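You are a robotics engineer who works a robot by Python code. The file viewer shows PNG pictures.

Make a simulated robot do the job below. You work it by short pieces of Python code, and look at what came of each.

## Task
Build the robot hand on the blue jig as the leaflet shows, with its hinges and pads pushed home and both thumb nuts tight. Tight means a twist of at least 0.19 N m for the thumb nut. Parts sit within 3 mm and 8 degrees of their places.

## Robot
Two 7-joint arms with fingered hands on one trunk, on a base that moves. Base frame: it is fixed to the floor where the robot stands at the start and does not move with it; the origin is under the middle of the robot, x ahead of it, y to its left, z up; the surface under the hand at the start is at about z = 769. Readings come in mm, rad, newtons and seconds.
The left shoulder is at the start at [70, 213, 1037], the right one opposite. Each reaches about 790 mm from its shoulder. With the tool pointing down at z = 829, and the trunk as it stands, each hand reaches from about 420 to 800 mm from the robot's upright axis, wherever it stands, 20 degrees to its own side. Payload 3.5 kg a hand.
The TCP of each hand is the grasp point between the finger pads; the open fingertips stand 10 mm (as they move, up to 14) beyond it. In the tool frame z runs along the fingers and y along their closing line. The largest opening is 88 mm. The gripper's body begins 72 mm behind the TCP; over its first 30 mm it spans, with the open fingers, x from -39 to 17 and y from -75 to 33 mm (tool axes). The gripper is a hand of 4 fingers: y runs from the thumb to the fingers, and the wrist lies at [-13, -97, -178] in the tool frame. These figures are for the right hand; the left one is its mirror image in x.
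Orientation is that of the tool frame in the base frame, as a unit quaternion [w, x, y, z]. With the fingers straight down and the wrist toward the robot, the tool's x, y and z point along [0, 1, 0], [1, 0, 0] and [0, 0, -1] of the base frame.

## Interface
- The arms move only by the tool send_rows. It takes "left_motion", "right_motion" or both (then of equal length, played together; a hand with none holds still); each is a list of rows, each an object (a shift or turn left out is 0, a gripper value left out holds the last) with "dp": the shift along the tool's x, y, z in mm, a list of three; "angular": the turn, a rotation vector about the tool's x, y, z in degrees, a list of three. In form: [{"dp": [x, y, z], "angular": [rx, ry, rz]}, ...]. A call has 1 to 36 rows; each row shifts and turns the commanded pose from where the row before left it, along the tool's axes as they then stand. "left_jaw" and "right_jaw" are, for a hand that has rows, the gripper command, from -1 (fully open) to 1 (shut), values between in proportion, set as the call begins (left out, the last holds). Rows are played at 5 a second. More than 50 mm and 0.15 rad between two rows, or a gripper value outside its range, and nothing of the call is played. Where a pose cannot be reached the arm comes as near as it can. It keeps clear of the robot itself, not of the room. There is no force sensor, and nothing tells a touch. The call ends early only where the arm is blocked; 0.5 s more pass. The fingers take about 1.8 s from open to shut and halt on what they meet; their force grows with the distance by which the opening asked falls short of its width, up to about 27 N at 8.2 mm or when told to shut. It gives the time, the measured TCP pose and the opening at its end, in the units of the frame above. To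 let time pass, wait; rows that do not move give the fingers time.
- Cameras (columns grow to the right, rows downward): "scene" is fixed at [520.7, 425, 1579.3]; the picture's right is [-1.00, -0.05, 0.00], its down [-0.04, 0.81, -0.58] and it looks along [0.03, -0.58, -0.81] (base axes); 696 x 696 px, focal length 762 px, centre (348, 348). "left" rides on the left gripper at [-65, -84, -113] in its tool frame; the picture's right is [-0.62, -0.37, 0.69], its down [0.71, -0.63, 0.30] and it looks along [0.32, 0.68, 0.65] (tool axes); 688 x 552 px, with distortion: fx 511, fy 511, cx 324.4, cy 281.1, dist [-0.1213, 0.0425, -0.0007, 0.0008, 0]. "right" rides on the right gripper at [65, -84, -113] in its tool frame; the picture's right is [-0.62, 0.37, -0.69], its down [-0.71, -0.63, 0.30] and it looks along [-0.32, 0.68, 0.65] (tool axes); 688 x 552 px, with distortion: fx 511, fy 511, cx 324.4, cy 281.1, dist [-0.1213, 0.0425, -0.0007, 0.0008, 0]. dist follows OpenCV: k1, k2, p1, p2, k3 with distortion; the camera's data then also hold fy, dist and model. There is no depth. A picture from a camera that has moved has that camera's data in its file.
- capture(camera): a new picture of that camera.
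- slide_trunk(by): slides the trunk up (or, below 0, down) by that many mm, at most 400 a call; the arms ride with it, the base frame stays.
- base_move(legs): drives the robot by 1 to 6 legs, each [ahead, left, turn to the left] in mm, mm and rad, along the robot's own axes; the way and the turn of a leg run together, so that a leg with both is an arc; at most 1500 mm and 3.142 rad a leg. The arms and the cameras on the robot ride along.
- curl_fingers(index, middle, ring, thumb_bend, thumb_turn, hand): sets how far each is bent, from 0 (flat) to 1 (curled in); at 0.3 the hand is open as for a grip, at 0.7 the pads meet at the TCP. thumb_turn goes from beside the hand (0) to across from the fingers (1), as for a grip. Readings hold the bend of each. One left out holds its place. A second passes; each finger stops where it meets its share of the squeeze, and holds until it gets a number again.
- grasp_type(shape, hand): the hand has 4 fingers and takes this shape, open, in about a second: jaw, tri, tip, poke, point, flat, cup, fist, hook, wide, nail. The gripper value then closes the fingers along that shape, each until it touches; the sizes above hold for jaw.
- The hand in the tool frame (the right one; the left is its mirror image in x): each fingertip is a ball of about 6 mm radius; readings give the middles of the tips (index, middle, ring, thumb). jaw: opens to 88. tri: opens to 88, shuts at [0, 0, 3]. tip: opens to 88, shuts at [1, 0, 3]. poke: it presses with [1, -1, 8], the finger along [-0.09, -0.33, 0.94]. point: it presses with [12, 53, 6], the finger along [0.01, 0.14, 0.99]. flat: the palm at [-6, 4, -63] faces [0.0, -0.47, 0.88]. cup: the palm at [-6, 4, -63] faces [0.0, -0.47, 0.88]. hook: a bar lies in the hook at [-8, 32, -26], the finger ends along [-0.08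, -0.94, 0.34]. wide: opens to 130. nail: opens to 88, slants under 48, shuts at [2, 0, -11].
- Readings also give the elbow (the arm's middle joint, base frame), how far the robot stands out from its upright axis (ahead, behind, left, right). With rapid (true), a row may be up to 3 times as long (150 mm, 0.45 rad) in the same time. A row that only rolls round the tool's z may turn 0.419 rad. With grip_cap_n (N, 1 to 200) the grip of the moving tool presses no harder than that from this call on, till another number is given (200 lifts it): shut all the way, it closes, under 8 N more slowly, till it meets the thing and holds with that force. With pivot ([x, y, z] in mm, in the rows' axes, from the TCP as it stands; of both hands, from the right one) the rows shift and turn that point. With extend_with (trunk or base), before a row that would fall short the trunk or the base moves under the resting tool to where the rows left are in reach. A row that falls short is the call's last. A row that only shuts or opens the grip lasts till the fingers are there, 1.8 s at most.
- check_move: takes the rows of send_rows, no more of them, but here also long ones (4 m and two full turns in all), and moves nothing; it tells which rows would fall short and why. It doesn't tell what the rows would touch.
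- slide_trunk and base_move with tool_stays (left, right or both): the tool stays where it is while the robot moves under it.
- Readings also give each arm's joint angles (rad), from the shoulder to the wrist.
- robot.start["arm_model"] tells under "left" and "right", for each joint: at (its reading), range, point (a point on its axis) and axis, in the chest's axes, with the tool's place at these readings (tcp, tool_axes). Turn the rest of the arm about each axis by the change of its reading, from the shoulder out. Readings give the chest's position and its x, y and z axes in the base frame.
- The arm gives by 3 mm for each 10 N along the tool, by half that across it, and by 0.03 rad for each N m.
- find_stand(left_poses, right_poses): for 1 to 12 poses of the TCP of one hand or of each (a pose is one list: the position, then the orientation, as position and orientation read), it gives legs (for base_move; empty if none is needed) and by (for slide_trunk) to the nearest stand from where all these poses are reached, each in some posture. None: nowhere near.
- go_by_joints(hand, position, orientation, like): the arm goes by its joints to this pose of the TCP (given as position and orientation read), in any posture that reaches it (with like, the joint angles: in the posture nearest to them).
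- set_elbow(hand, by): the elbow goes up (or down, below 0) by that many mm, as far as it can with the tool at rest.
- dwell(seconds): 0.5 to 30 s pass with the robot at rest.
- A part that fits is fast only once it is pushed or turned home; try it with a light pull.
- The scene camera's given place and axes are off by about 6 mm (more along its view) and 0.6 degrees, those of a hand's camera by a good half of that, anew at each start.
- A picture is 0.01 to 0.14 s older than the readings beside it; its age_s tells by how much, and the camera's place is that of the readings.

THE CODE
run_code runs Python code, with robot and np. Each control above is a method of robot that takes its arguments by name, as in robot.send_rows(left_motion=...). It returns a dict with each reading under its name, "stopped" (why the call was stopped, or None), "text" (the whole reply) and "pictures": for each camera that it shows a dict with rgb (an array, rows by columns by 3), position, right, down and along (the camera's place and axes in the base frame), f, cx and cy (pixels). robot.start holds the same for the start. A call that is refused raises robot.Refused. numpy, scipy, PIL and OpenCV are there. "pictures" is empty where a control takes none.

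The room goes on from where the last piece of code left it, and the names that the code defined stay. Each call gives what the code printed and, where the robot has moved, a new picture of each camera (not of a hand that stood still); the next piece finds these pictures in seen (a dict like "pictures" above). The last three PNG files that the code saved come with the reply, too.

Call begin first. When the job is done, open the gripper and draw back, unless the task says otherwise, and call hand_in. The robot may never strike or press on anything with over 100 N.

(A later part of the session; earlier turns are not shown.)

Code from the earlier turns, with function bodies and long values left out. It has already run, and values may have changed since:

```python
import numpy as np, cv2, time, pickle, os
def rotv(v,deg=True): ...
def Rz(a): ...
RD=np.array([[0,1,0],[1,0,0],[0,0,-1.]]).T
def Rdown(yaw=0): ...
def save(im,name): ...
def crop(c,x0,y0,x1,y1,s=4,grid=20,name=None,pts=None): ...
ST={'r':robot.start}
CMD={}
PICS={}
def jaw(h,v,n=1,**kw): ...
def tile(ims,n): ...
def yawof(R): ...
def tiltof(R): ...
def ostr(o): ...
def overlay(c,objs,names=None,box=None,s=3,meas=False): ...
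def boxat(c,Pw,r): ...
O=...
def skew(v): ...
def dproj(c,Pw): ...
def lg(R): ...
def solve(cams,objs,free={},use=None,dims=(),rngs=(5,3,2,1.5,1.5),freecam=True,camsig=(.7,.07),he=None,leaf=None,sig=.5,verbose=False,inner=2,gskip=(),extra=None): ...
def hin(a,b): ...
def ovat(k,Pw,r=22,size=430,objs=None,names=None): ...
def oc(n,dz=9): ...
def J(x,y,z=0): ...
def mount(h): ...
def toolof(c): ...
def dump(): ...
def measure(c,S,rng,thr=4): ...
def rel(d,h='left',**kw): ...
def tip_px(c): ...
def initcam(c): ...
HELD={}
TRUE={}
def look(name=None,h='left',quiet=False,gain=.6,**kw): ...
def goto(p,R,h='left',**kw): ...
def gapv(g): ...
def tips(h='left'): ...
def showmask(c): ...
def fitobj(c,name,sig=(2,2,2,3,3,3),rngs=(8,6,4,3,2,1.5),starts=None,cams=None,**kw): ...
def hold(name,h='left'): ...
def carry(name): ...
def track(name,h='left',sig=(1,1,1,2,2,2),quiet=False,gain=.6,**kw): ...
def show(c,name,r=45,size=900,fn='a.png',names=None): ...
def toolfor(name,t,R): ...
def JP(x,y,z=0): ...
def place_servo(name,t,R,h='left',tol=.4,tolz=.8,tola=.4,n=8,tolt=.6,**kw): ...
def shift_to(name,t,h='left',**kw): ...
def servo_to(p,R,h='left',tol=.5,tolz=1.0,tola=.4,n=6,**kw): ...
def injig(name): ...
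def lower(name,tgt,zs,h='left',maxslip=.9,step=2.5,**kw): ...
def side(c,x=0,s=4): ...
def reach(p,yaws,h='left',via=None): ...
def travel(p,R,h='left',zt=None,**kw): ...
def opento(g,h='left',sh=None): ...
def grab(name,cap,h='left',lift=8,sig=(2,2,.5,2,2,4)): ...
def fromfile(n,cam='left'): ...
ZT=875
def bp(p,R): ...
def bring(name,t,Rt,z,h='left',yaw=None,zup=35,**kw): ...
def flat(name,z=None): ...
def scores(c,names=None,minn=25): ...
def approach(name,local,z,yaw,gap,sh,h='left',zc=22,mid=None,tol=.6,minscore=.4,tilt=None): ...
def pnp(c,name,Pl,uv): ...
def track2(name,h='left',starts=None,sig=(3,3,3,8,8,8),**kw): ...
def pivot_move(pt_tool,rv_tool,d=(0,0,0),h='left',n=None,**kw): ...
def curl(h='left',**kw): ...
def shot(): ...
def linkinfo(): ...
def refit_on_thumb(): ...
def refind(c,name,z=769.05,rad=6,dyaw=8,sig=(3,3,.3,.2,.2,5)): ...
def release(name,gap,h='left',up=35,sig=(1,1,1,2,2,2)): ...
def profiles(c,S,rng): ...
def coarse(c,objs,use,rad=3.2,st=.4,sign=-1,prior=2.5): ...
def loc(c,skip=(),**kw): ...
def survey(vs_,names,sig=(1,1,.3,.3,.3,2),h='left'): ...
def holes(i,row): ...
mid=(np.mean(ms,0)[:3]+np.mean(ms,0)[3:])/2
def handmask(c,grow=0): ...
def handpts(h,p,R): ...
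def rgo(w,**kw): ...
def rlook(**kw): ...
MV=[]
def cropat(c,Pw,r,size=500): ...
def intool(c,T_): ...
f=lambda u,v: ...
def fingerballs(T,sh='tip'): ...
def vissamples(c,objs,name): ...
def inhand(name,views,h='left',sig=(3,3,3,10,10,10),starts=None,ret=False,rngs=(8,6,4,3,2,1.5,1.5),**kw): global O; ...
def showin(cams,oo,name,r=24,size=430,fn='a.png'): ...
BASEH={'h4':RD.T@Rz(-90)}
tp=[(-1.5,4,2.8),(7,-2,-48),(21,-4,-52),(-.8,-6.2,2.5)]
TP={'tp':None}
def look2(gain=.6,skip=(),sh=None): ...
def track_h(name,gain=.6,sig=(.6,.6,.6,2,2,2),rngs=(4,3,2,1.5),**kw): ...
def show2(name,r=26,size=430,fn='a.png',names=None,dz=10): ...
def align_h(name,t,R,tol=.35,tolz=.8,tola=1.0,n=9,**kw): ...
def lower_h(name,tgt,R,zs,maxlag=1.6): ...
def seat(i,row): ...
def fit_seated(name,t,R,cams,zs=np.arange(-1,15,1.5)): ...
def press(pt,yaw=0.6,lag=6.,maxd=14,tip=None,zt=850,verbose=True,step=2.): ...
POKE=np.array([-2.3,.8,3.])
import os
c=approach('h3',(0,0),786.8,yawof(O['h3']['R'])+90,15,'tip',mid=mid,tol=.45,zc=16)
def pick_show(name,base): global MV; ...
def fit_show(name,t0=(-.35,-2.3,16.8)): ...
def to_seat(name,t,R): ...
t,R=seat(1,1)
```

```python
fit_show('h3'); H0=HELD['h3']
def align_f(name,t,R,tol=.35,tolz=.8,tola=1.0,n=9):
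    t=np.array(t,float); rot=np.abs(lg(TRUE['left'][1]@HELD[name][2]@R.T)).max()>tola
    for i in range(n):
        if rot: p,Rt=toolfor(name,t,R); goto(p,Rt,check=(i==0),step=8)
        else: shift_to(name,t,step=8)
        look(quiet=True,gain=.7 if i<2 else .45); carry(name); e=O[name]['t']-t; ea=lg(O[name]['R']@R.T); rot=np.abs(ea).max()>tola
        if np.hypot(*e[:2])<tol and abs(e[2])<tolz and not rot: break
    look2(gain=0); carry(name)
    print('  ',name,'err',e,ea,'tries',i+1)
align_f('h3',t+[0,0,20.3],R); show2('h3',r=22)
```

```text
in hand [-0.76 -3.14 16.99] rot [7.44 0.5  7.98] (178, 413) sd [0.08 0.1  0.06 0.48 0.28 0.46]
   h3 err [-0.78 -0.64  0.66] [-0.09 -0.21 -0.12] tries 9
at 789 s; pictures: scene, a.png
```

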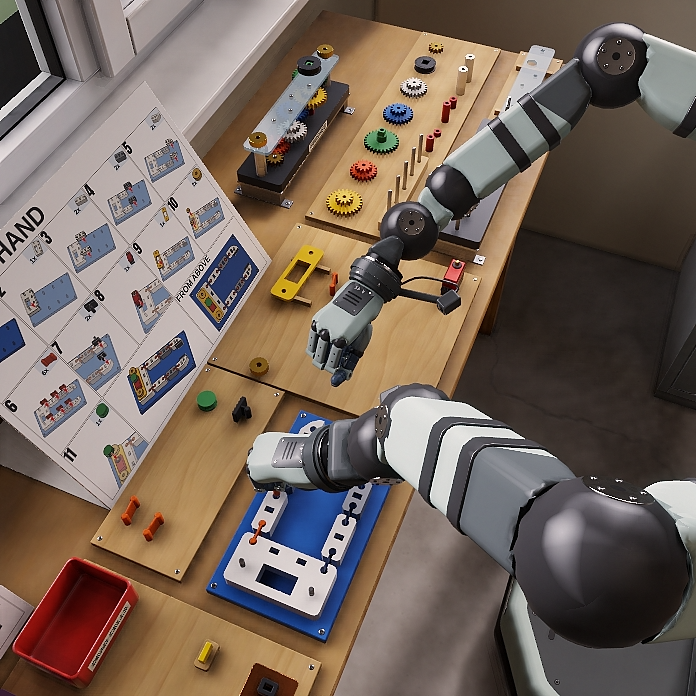

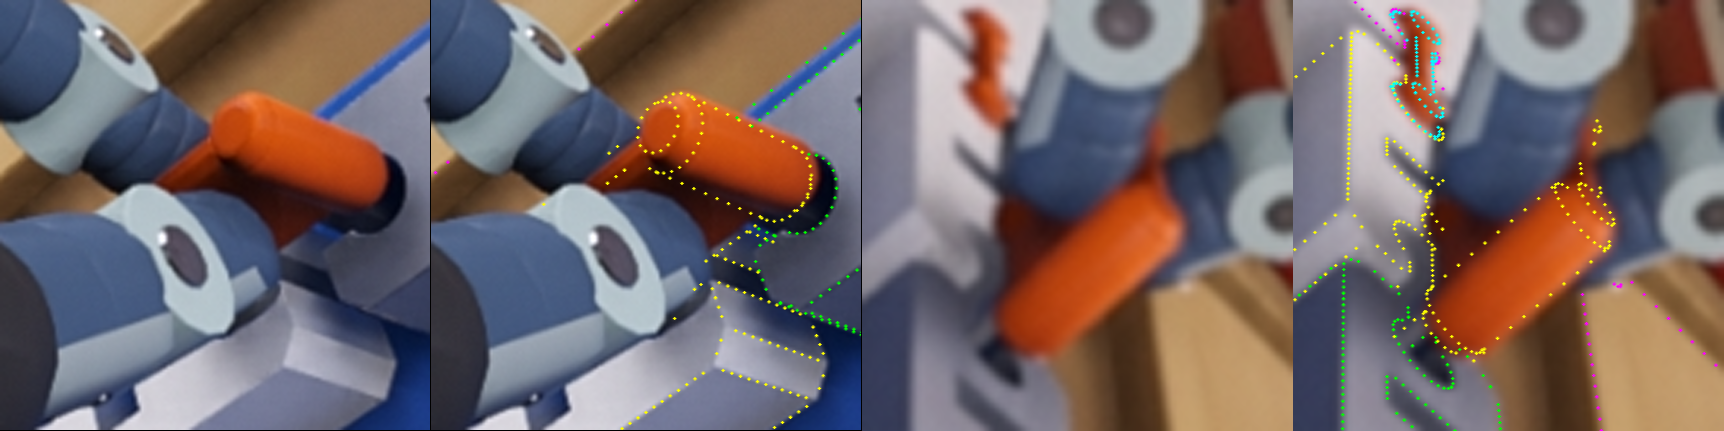

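```python
ims=[crop(c_,320,310,450,420,4,grid=20) for c_ in [MV[0][0],MV[1][0],MV[2][0],PICS['l2'][0]]]
save(tile(ims,2),'a.png')
print([np.array(m[0]['reading']['left_fingertips'])[[0,3]].tolist() for m in MV],tips()[[0,3]].tolist())
```

```text
[[[-0.7, 3.9, 2.6], [0.3, -6.0, 2.1]], [[-0.7, 3.9, 2.6], [0.3, -6.0, 2.1]], [[-0.7, 3.9, 2.6], [0.3, -6.0, 2.1]]] [[-2.3, 4.1, 3.4], [-0.8, -6.5, 2.3]]
at 789 s; pictures: a.png
```

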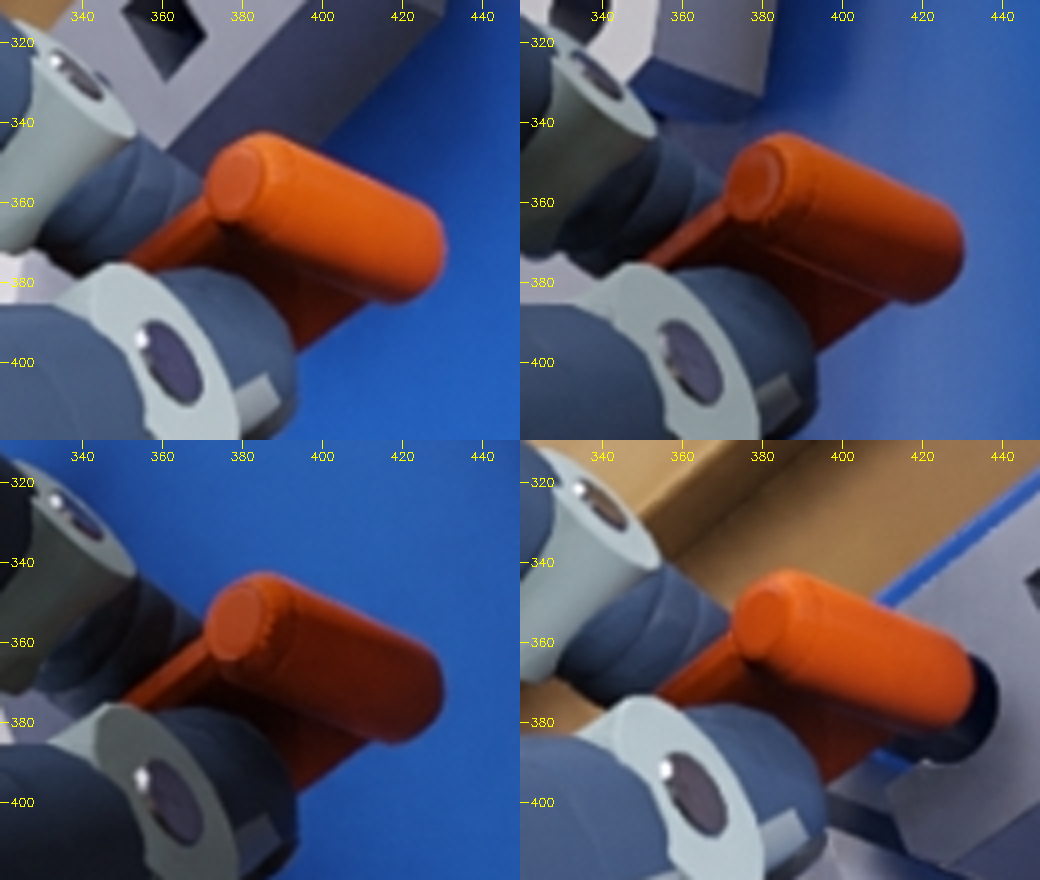

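```python
out=track_h('h3',gain=.3,sig=(1,.6,.4,1.5,1.5,1.5)); print(HELD['h3'][1],lg(HELD['h3'][2]@BASEH['h3'].T),out['score'])
align_h('h3',t+[0,0,20.3],R,tol=.45)
e=O['h3']['t']-t
if np.hypot(*e[:2])<.6:
    ok=lower_h('h3',t,R,[17,15,13])
show2('h3',r=22)
```

```text
[-1.46 -2.83 17.08] [5.92 0.17 8.28] (65, 203)
   h3 err [ 0.09  0.02 -0.1 ] [-0.49 -0.29 -0.19] tries 4 in hand [-1.69 -2.84 17.1 ] (66, 201)
   z 17 part-seat [-0.    0.1  16.38] ang [-0.85  0.16  1.02] slip [ 0.1  -0.2  -0.21] arm [-0.1   0.3  -0.41] (64, 187)
   z 15 part-seat [-0.41 -0.02 15.45] ang [-1.3   1.25  0.56] slip [-0.15 -0.37 -0.12] arm [-0.26  0.36  0.57] (54, 168)
   z 13 part-seat [ 0.32 -0.52 13.52] ang [-1.46  0.89  1.03] slip [ 0.01 -0.3  -0.15] arm [ 0.31 -0.2   0.66] (39, 133)
at 793 s; pictures: scene, left, a.png
```

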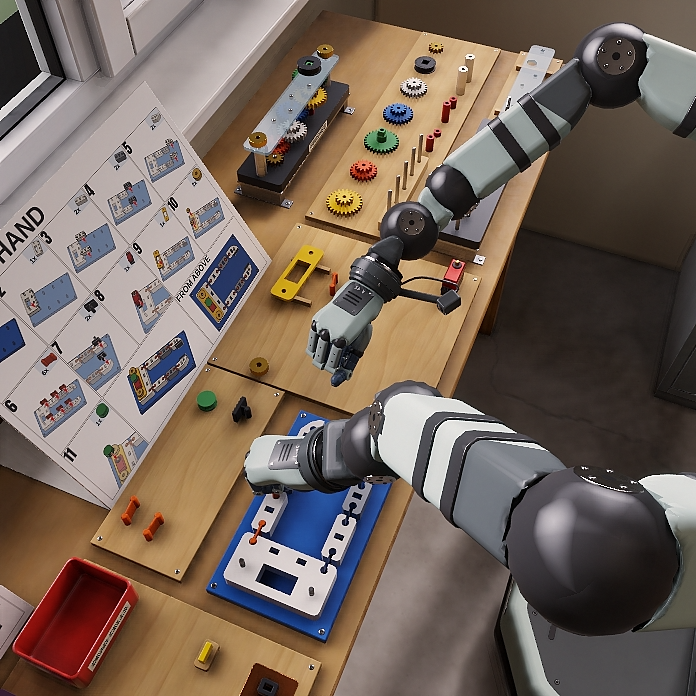

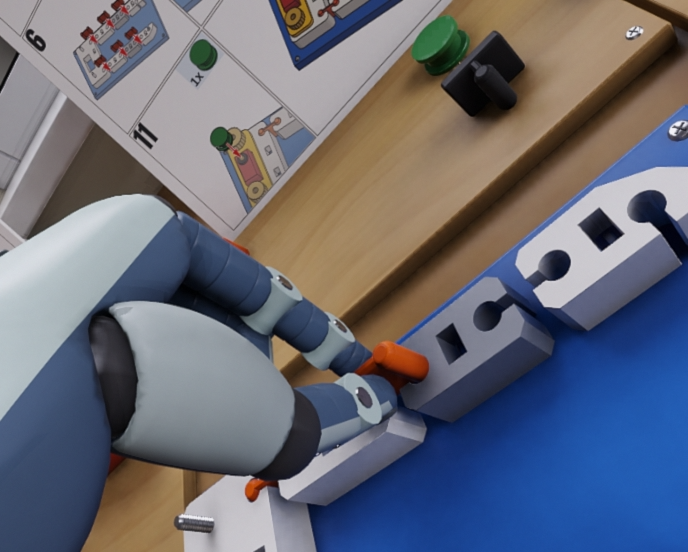

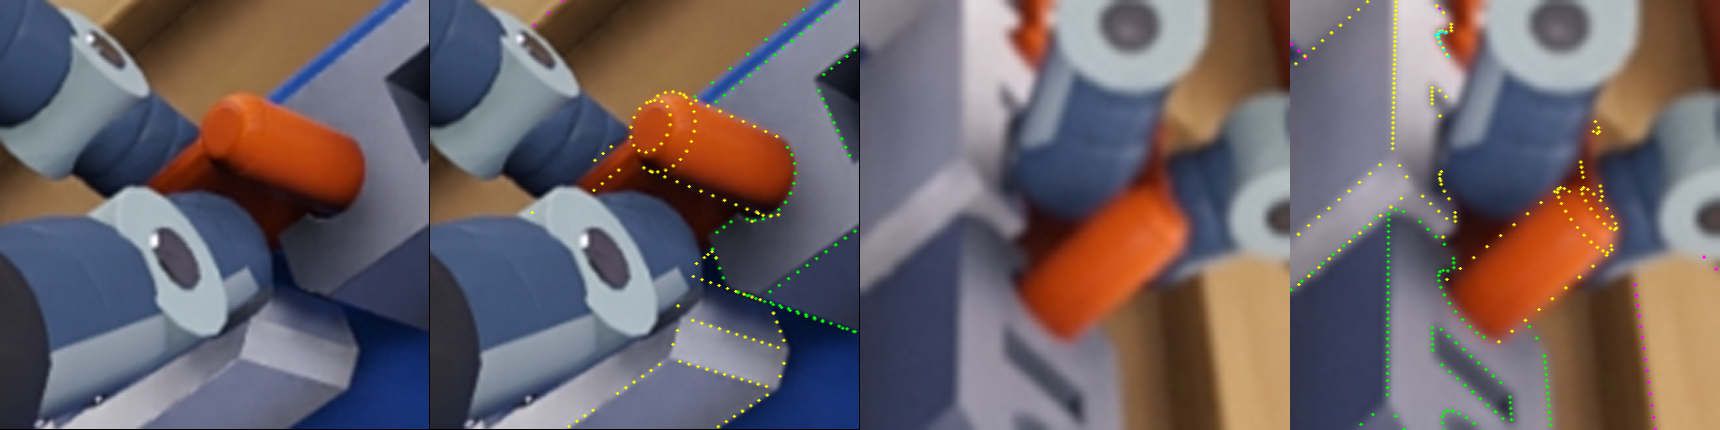

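```python
def let_go(name,t,R,gap=14):
    opento(gap); del HELD[name]; TP['tp']=None
    rel((0,0,5),step=3); cams=look2(skip=[name]); z=fit_seated(name,t,R,cams)
    rel((0,0,20),step=6); cams=look2(skip=[name]); z=fit_seated(name,t,R,cams); show2(name,r=28); return z
z=let_go('h3',t,R)
```

```text
h3 above seat [-0.   -0.16 -0.48] [ 0.22 -0.08  0.24] (58, 147)
   h3 above seat [ 0.02 -0.25 -0.43] [ 0.22 -0.37  0.41] (71, 194)
at 796 s; pictures: scene, left, a.png
```

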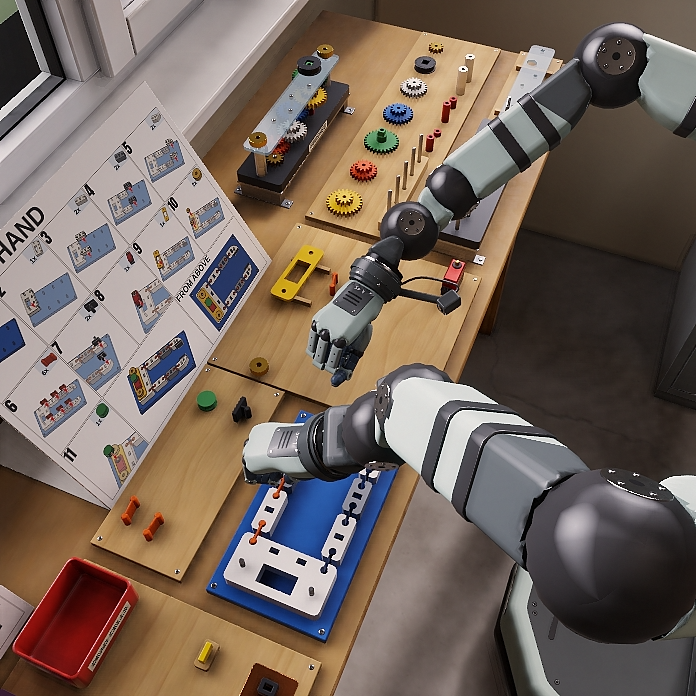

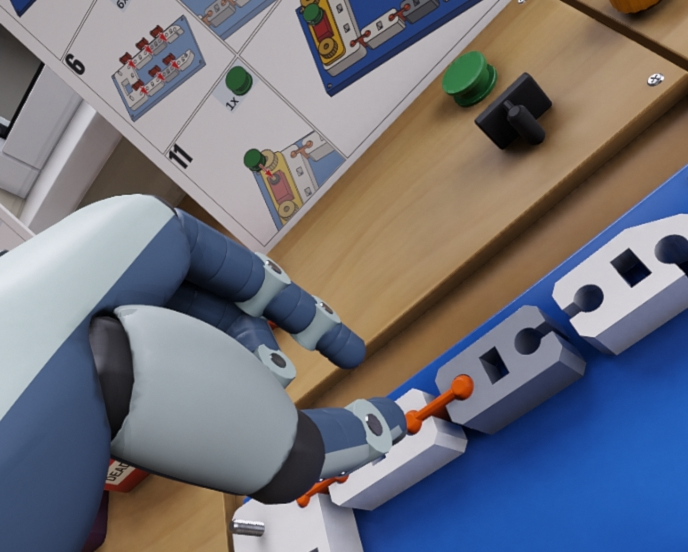

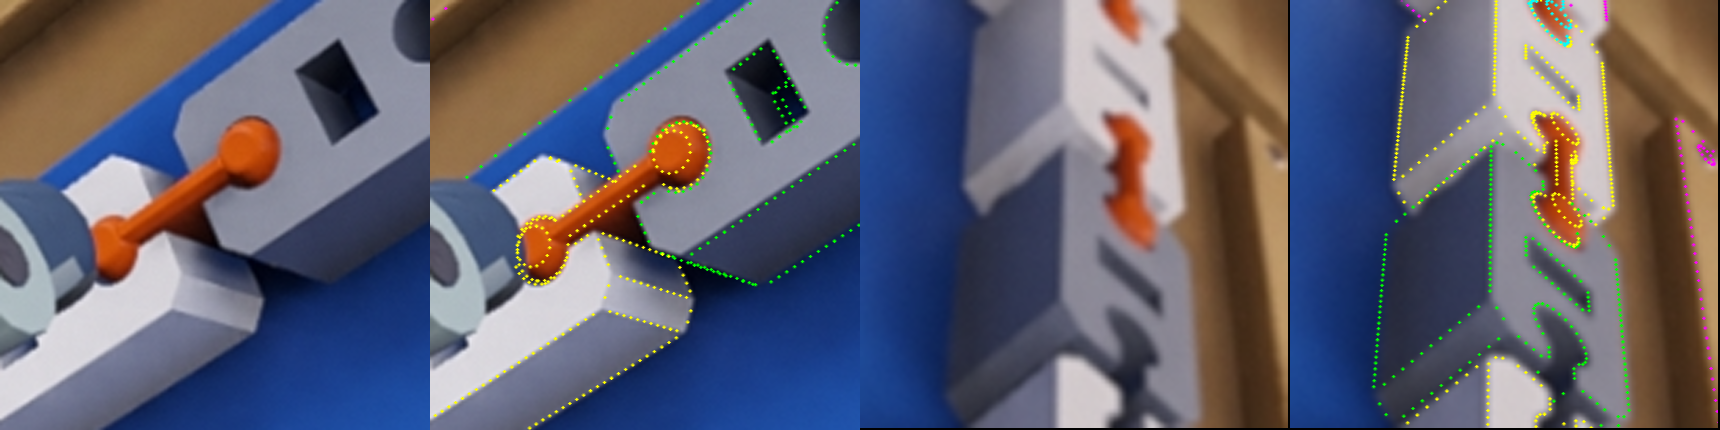

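```python
def press_h(name,t,R):
    flat(name)
    e=press(t+[0,0,19.7],tip=POKE)
    cams=look2(skip=[name]); z=fit_seated(name,t,R,cams,zs=np.arange(-1.5,3,.75)); flat(name); show2(name,r=28); return z
press_h('h3',t,R); dump()
```

```text
at [564.94 256.62 805.6 ] err [-0.14  0.12  0.82] [-0.02  0.05  0.02] tries 5 n (1226, 0.33)
   depth 0 arm gives [ 0.02 -0.95  1.03] tip-pt [-0.29  0.25  7.93]
   depth 2.0 arm gives [ 0.14 -0.75  1.31] tip-pt [-0.18  0.45  6.21]
   depth 4.0 arm gives [ 0.93 -0.67  2.63] tip-pt [0.63 0.53 5.53]
   depth 6.0 arm gives [ 1.32 -0.73  4.15] tip-pt [-0.58  0.05  5.45]
   depth 8.0 arm gives [ 1.85 -0.72  5.57] tip-pt [-0.94 -0.85  5.16]
   depth 10.0 arm gives [ 1.77 -0.75  6.82] tip-pt [-1.02 -0.89  4.41]
   h3 above seat [-0.11 -0.13 -0.72] [-0.04 -1.22  0.52] (73, 192)
at 809 s; pictures: scene, left, a.png
```

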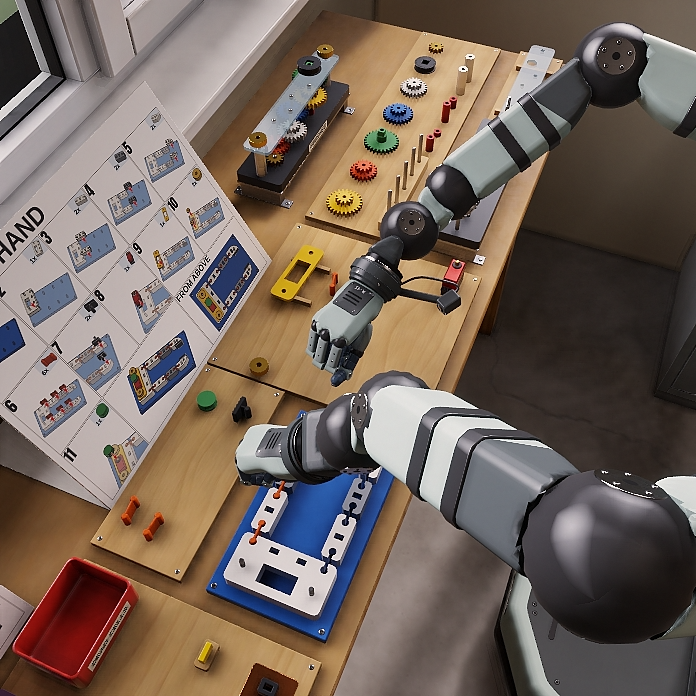

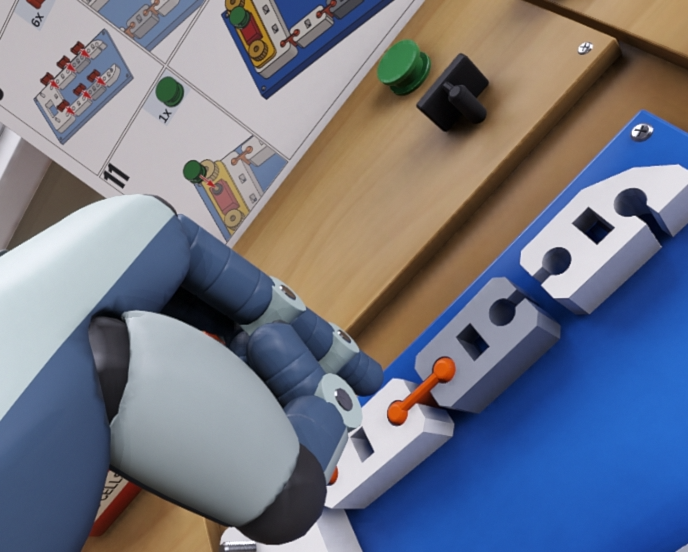

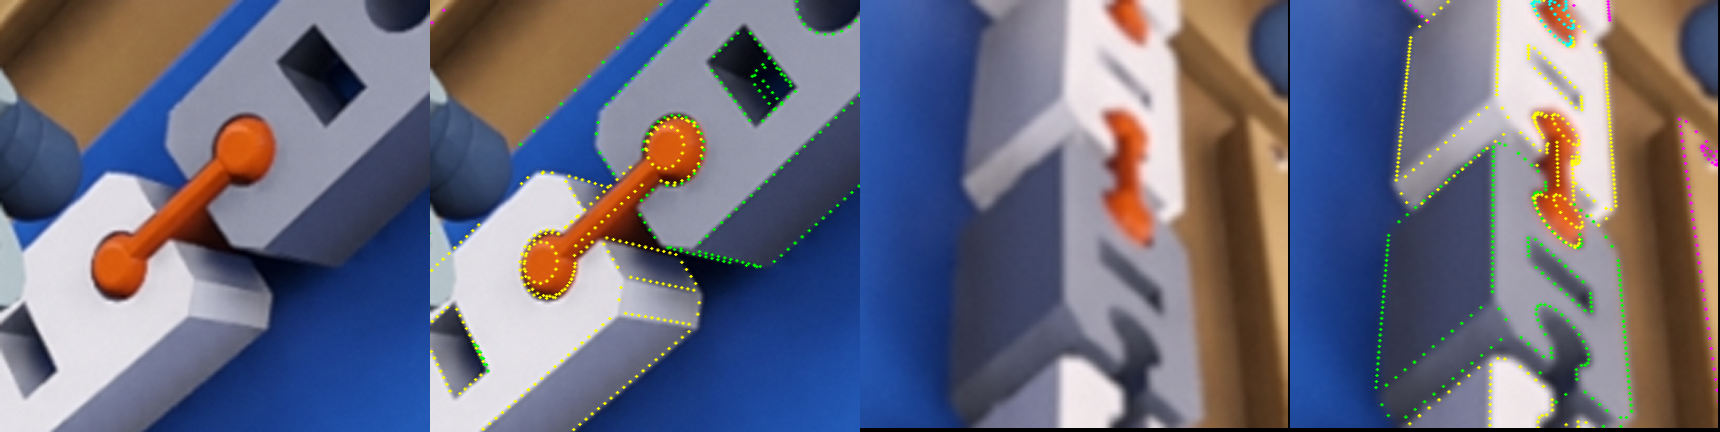

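```python
rel((0,0,ZT-CMD['left'][0][2]),step=15)
c=approach('h1',(0,0),786.8,yawof(O['h1']['R'])+90,15,'tip',mid=mid,tol=.45,zc=16)
show(c,'h1',r=35,size=600)
```

```text
tips [[-0.7, 13.1, 3.1], [8.3, -3.2, -39.9], [20.9, -5.7, -47.2], [0.1, -14.1, 1.7]] gap 16.4
  scores {'h2': 0.57, 'h1': 0.56, 'trayA': 0.86}
  at [678.   347.94 804.96] err [-0.25 -0.98  2.16] [-0.02  0.13  0.11] tries 6 n (243, 0.25)
  at [678.19 348.79 786.36] err [-0.06 -0.13 -0.44] [0.09 0.08 0.14] tries 2 n (196, 0.23)
at 821 s; pictures: scene, left, a.png
```

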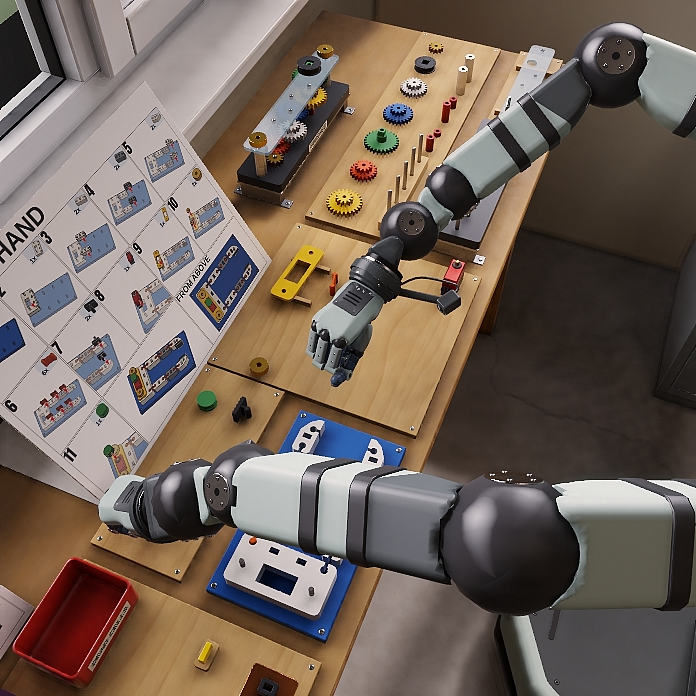

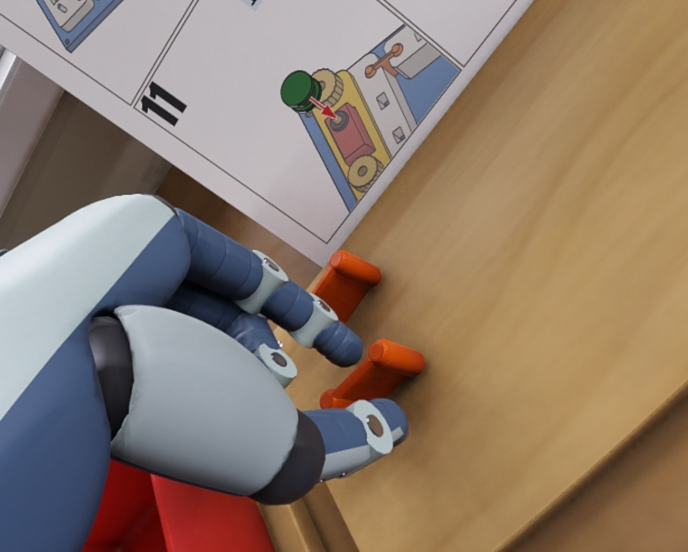

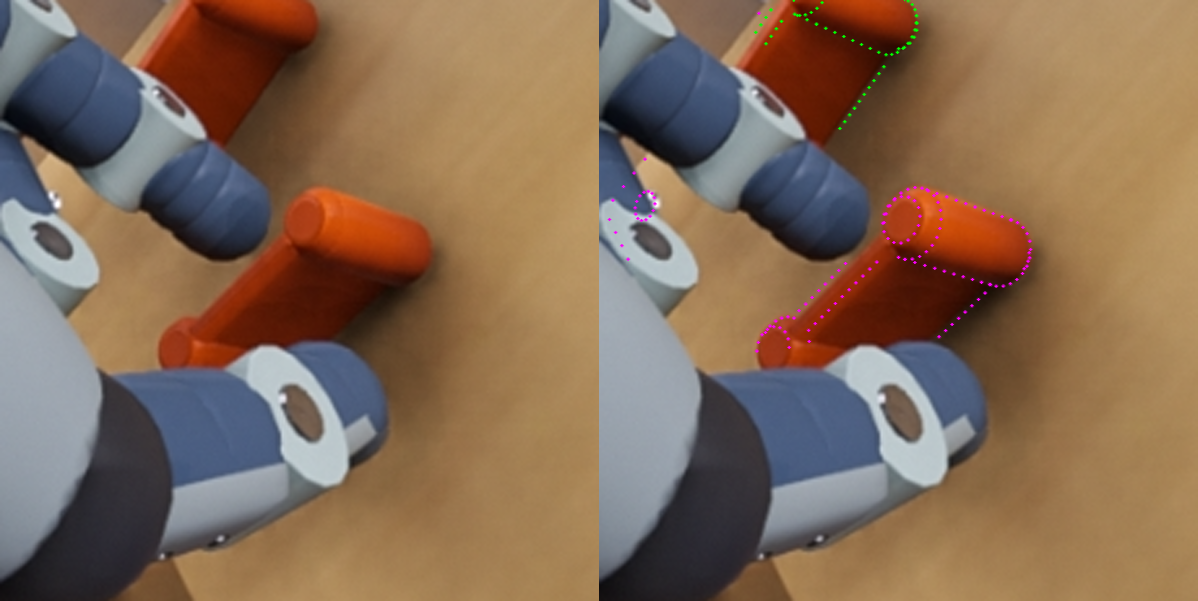

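```python
pick_show('h1',-90); fit_show('h1'); os.replace('a.png','b.png')
t,R=seat(2,1); print(t,yawof(R),np.linalg.norm(np.subtract(*holes(2,1))))
if ST['r']['left_finger_gap']<4 and abs(HELD['h1'][1][2]-17)<1.5:
    to_seat('h1',t,R)
```

```text
gap 0.5 [[-0.9, 6.0, 3.4], [6.5, -2.6, -43.0], [21.2, -6.2, -49.5], [0.0, -4.9, 1.5]]
gap 1.8
  in hand [-0.41 -0.37 17.26] rot [3.93 0.59 5.4 ] (157, 420) sd [0.08 0.1  0.07 0.5  0.32 0.49]
[566.37 206.19 772.08] -89.58758248096485 22.008879943143704
tool yaw 5.842134585842681
(60, 199) [-0.86 -0.5  17.04] [4.56 0.28 5.97]
   h1 err [ 0.11 -0.15  0.05] [-0.01  0.53 -0.83] tries 4 in hand [-0.92 -0.44 17.17] (58, 202)
at 837 s; pictures: scene, left, b.png, a.png
```

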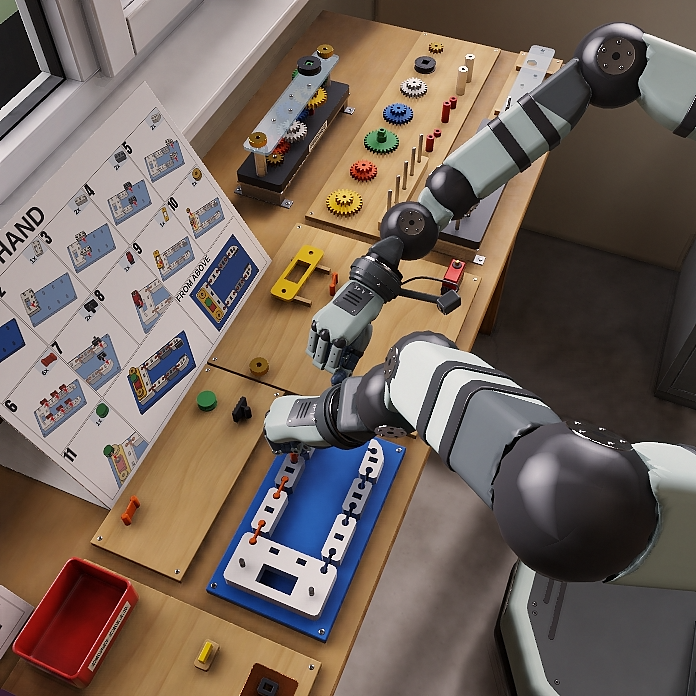

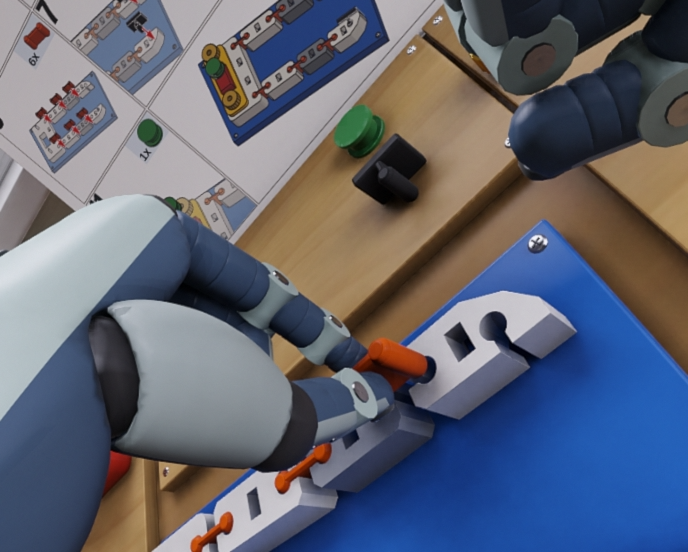

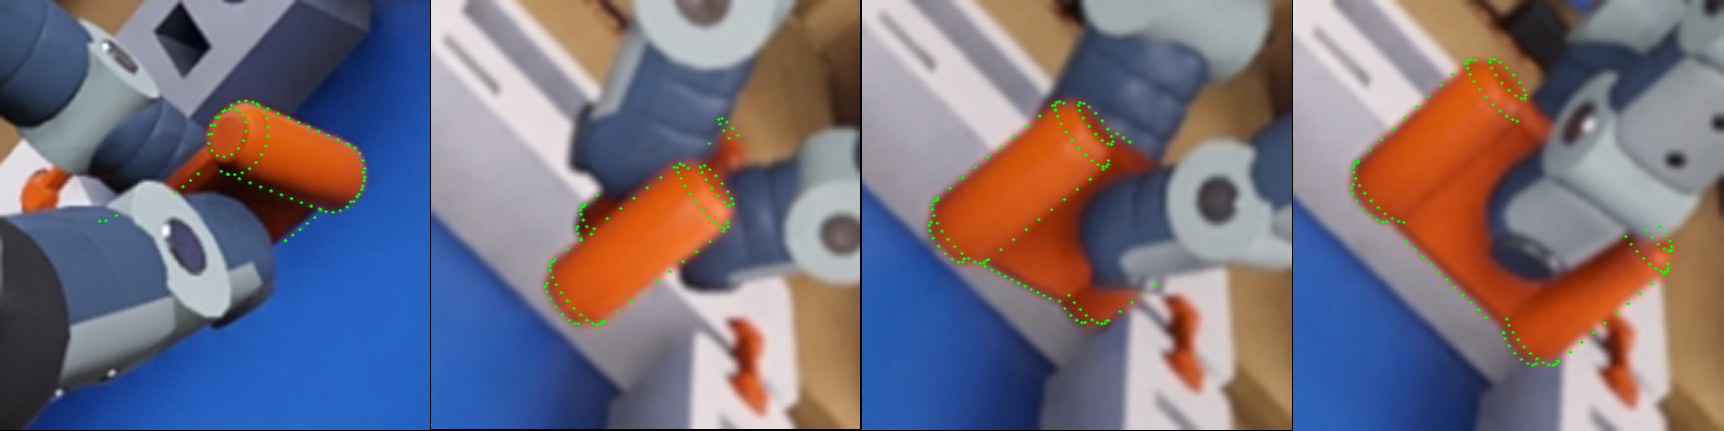

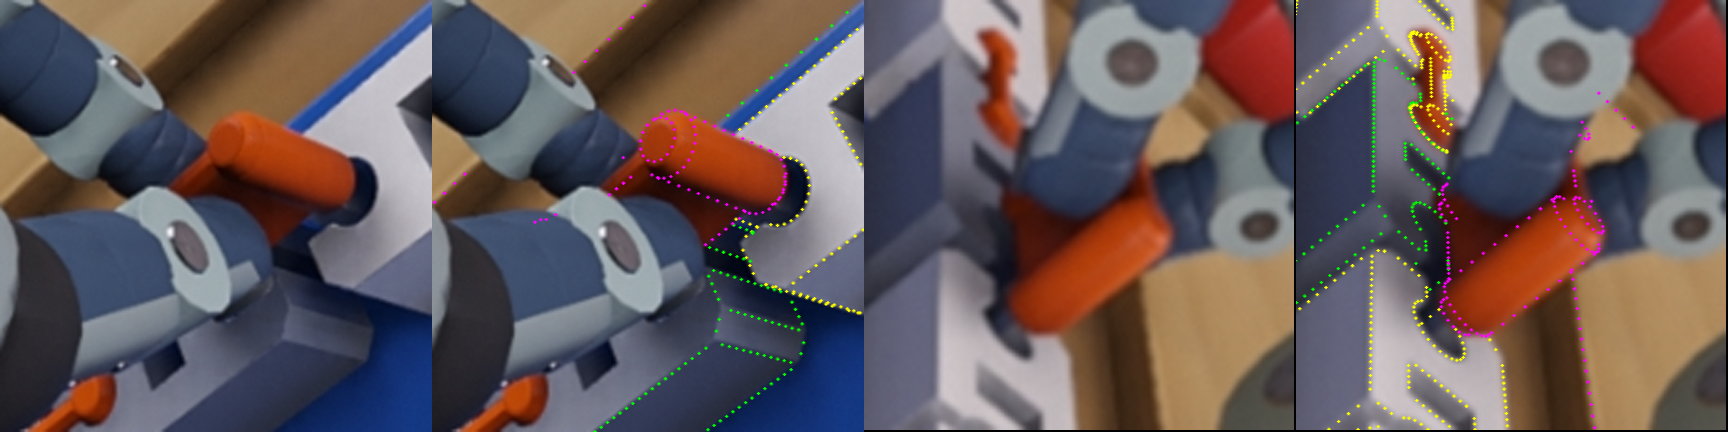

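```python
ok=lower_h('h1',t,R,[17,15,13]); show2('h1',r=22); os.replace('a.png','b.png')
if ok and O['h1']['t'][2]-t[2]<14.5:
    z=let_go('h1',t,R)
    if z<1: press_h('h1',t,R); dump()
```

```text
z 17 part-seat [-0.   -0.91 16.79] ang [ 0.12  1.12 -0.71] slip [-0.02  0.22 -0.37] arm [ 0.   -1.12  0.15] (57, 188)
   z 15 part-seat [ 0.09 -0.36 15.23] ang [-1.73  1.46 -1.06] slip [ 0.08  0.05 -0.19] arm [ 0.   -0.37  0.42] (52, 164)
   z 13 part-seat [ 0.25  0.08 14.09] ang [-3.71  1.31 -0.64] slip [ 0.21 -0.11 -0.01] arm [0.03 0.23 1.1 ] (39, 144)
   h1 above seat [ 0.04 -0.28 -0.48] [ 0.69 -0.46  0.09] (58, 148)
   h1 above seat [-0.06 -0.21 -0.58] [ 0.5  -0.85  0.25] (64, 181)
  at [565.99 208.41 805.38] err [ 0.45 -0.07  0.6 ] [-0.29  0.24  0.03] tries 4 n (1165, 0.33)
   depth 0 arm gives [-0.04 -0.31  0.31] tip-pt [-3.23 -1.15  9.44]
   depth 2.0 arm gives [1.25 0.09 0.96] tip-pt [-1.93 -0.75  8.08]
   depth 4.0 arm gives [ 0.57 -0.53  3.24] tip-pt [-2.13 -0.58  5.96]
   depth 6.0 arm gives [ 0.57 -0.67  5.29] tip-pt [-2.12 -0.72  6.  ]
   depth 8.0 arm gives [ 0.52 -1.    7.8 ] tip-pt [-2.16 -1.05  6.51]
   h1 above seat [ 0.01  0.16 -0.46] [ 0.64  0.36 -0.41] (57, 197)
at 855 s; pictures: scene, left, b.png, a.png
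```

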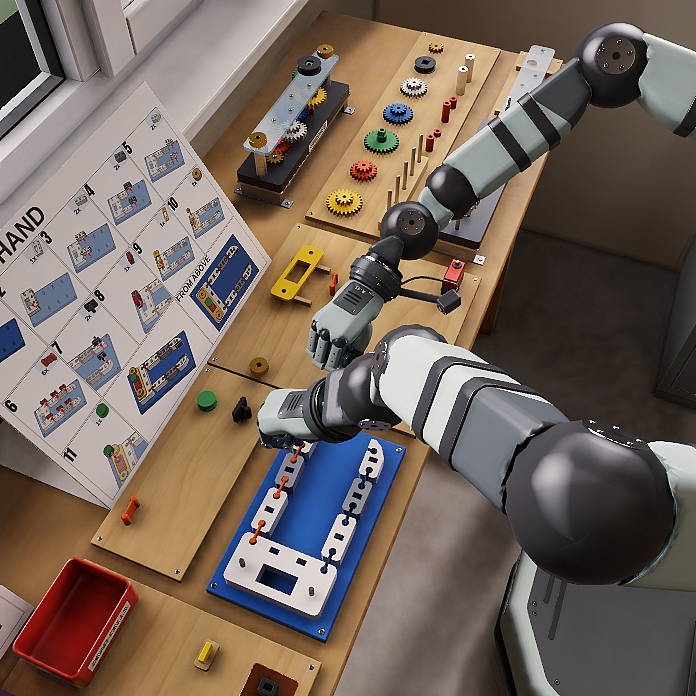

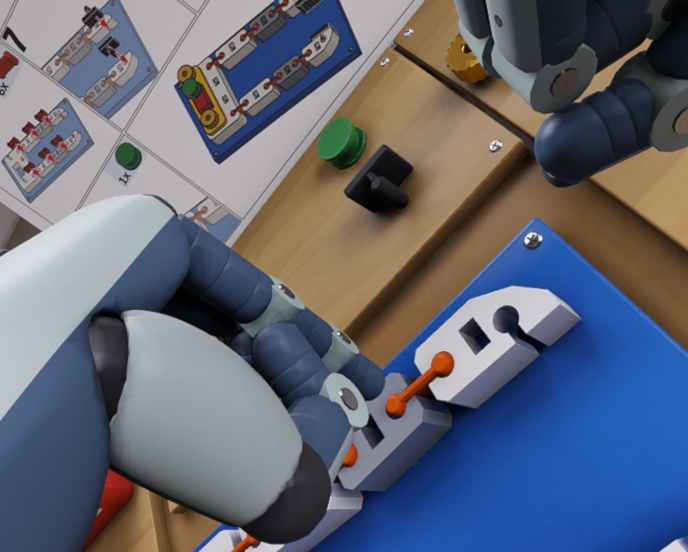

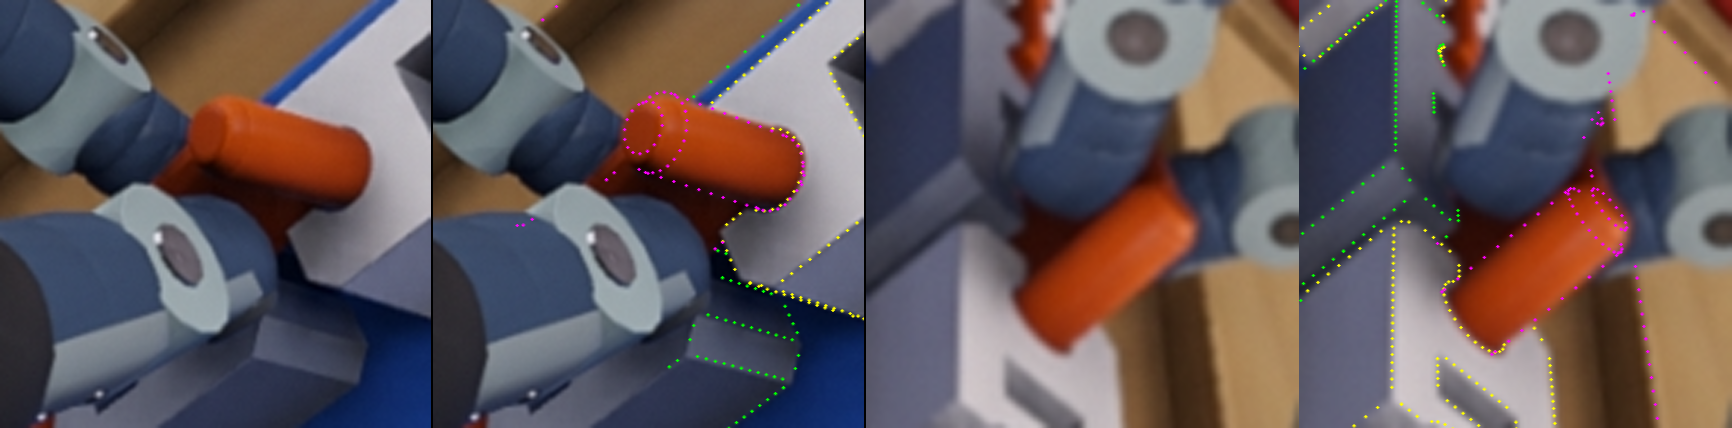

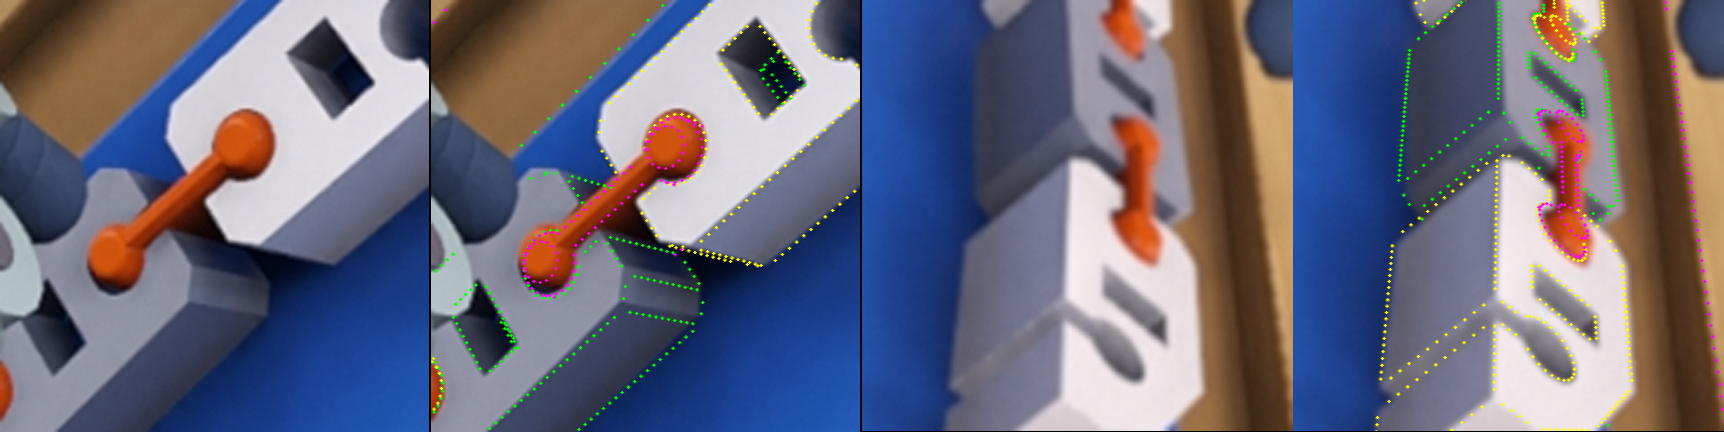

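```python
VS=[]
for (x,y,z,yw) in [(566,215,822,0.6),(566,265,822,0.6),(566,320,822,0.6),(566,225,822,-60),(566,275,822,-60)]:
    travel([x,y,z],Rdown(yw),zt=824,yaw=yw); VS.append(look(quiet=True))
ims=[]
for c_,n in [(VS[0],'h1'),(VS[1],'h3'),(VS[2],'h4'),(VS[3],'h1'),(VS[4],'h3'),(VS[4],'h4')]:
    b=boxat(c_,O[n]['t']+[0,0,19],22); ims.append(crop(c_,*b,520/(b[2]-b[0]),grid=0))
save(tile(ims,3),'a.png')
```

```text
at 862 s; pictures: scene, left, a.png
```

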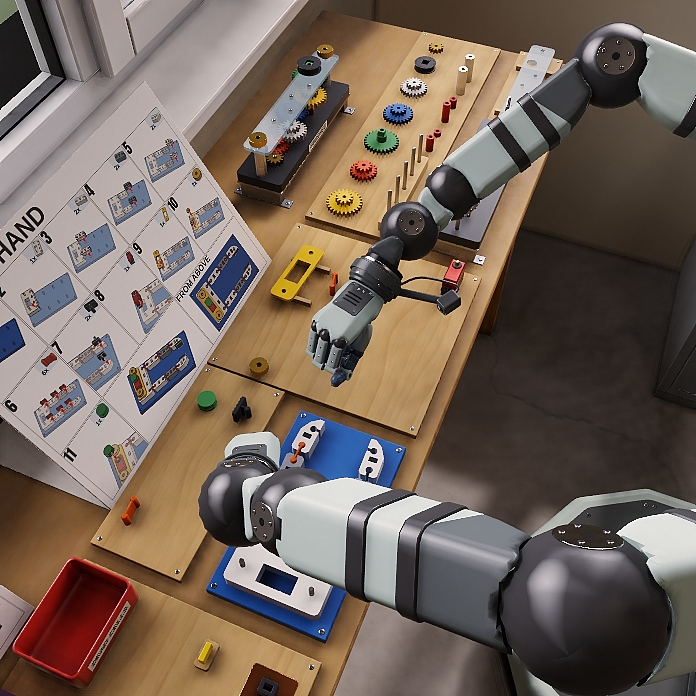

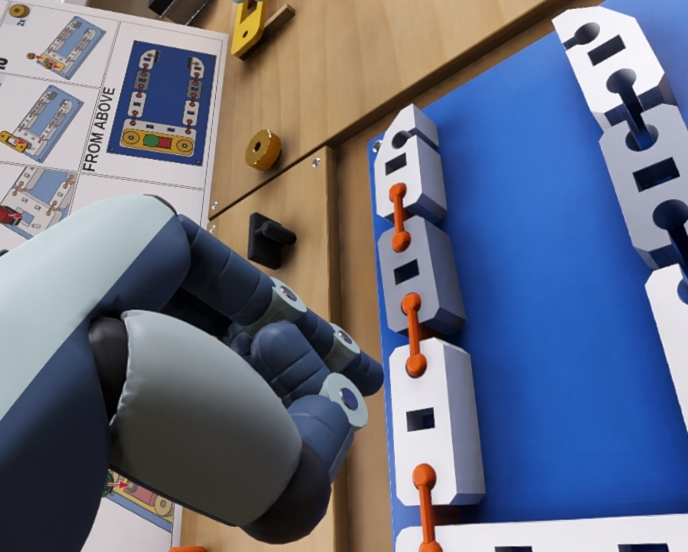

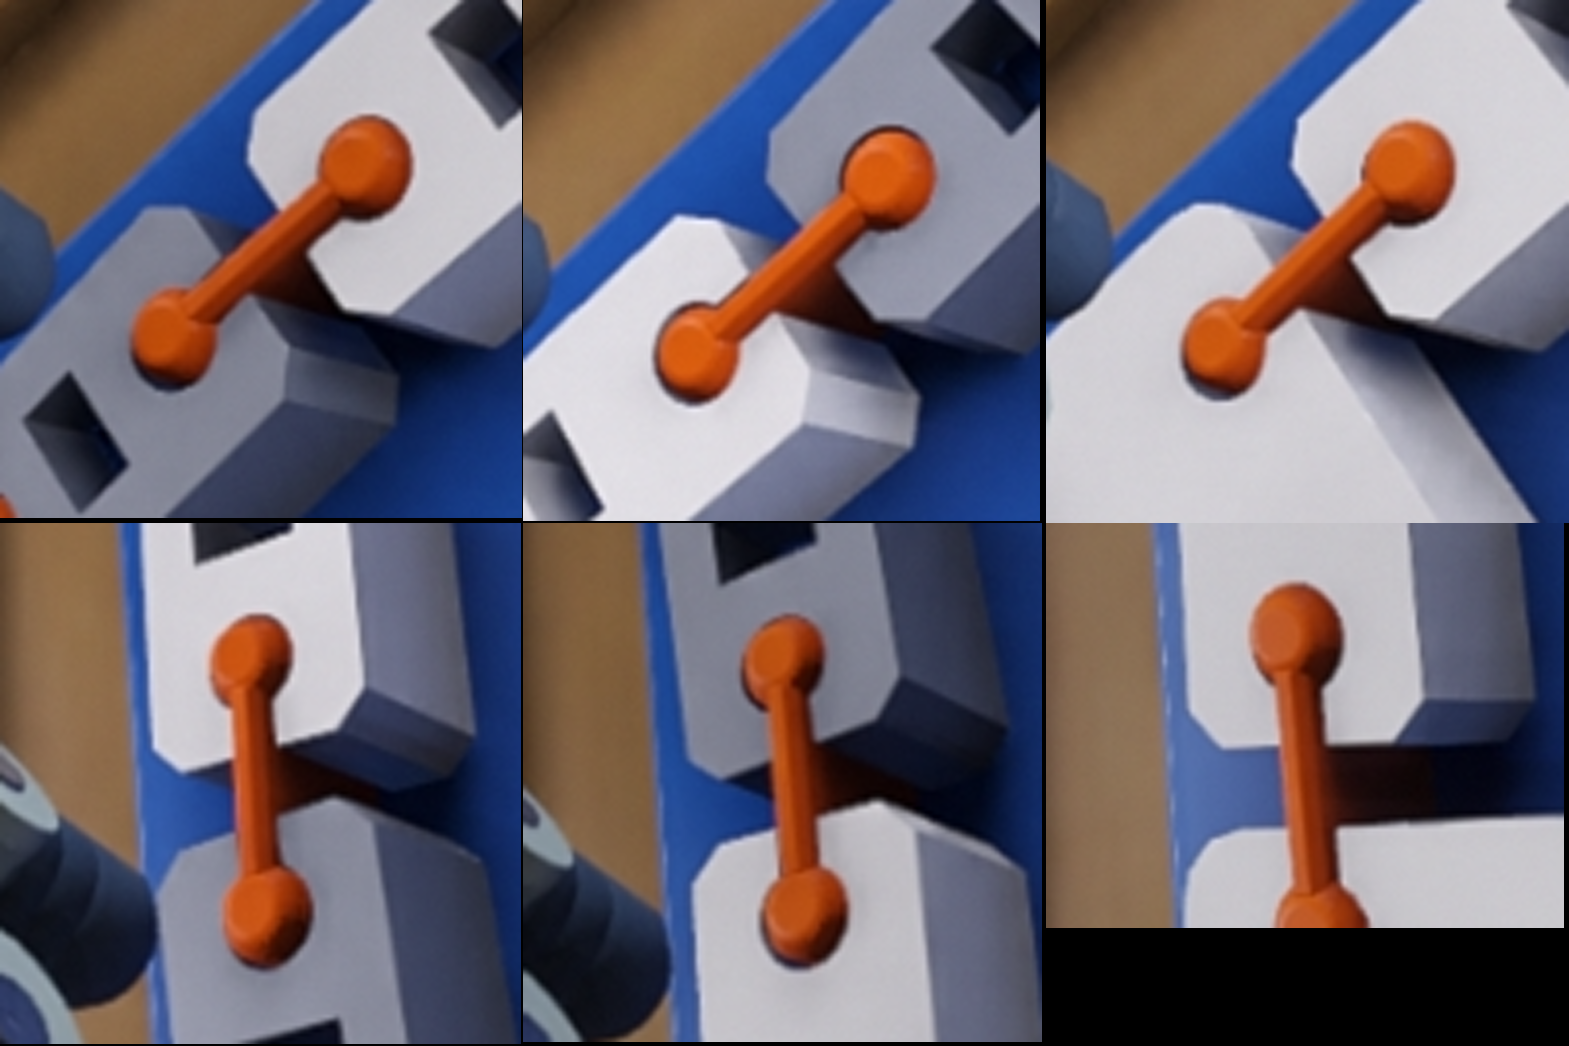

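```python
rel((0,0,ZT-CMD['left'][0][2]),step=15)
c=approach('h2',(0,0),786.8,yawof(O['h2']['R'])+90,15,'tip',mid=mid,tol=.45,zc=16)
show(c,'h2',r=35,size=600)
```

```text
tips [[-0.3, 13.5, 2.8], [7.1, -2.2, -39.9], [20.4, -5.9, -45.5], [-0.1, -13.8, 1.2]] gap 14.9
  scores {'h2': 0.57, 'trayA': 0.93}
  at [712.11 342.02 802.55] err [-0.27 -0.49 -0.25] [-0.15 -0.1   0.3 ] tries 1 n (125, 0.27)
  at [711.9  341.9  786.84] err [-0.48 -0.61  0.04] [-0.16 -0.05  0.21] tries 6 n (122, 0.27)
at 875 s; pictures: scene, left, a.png
```

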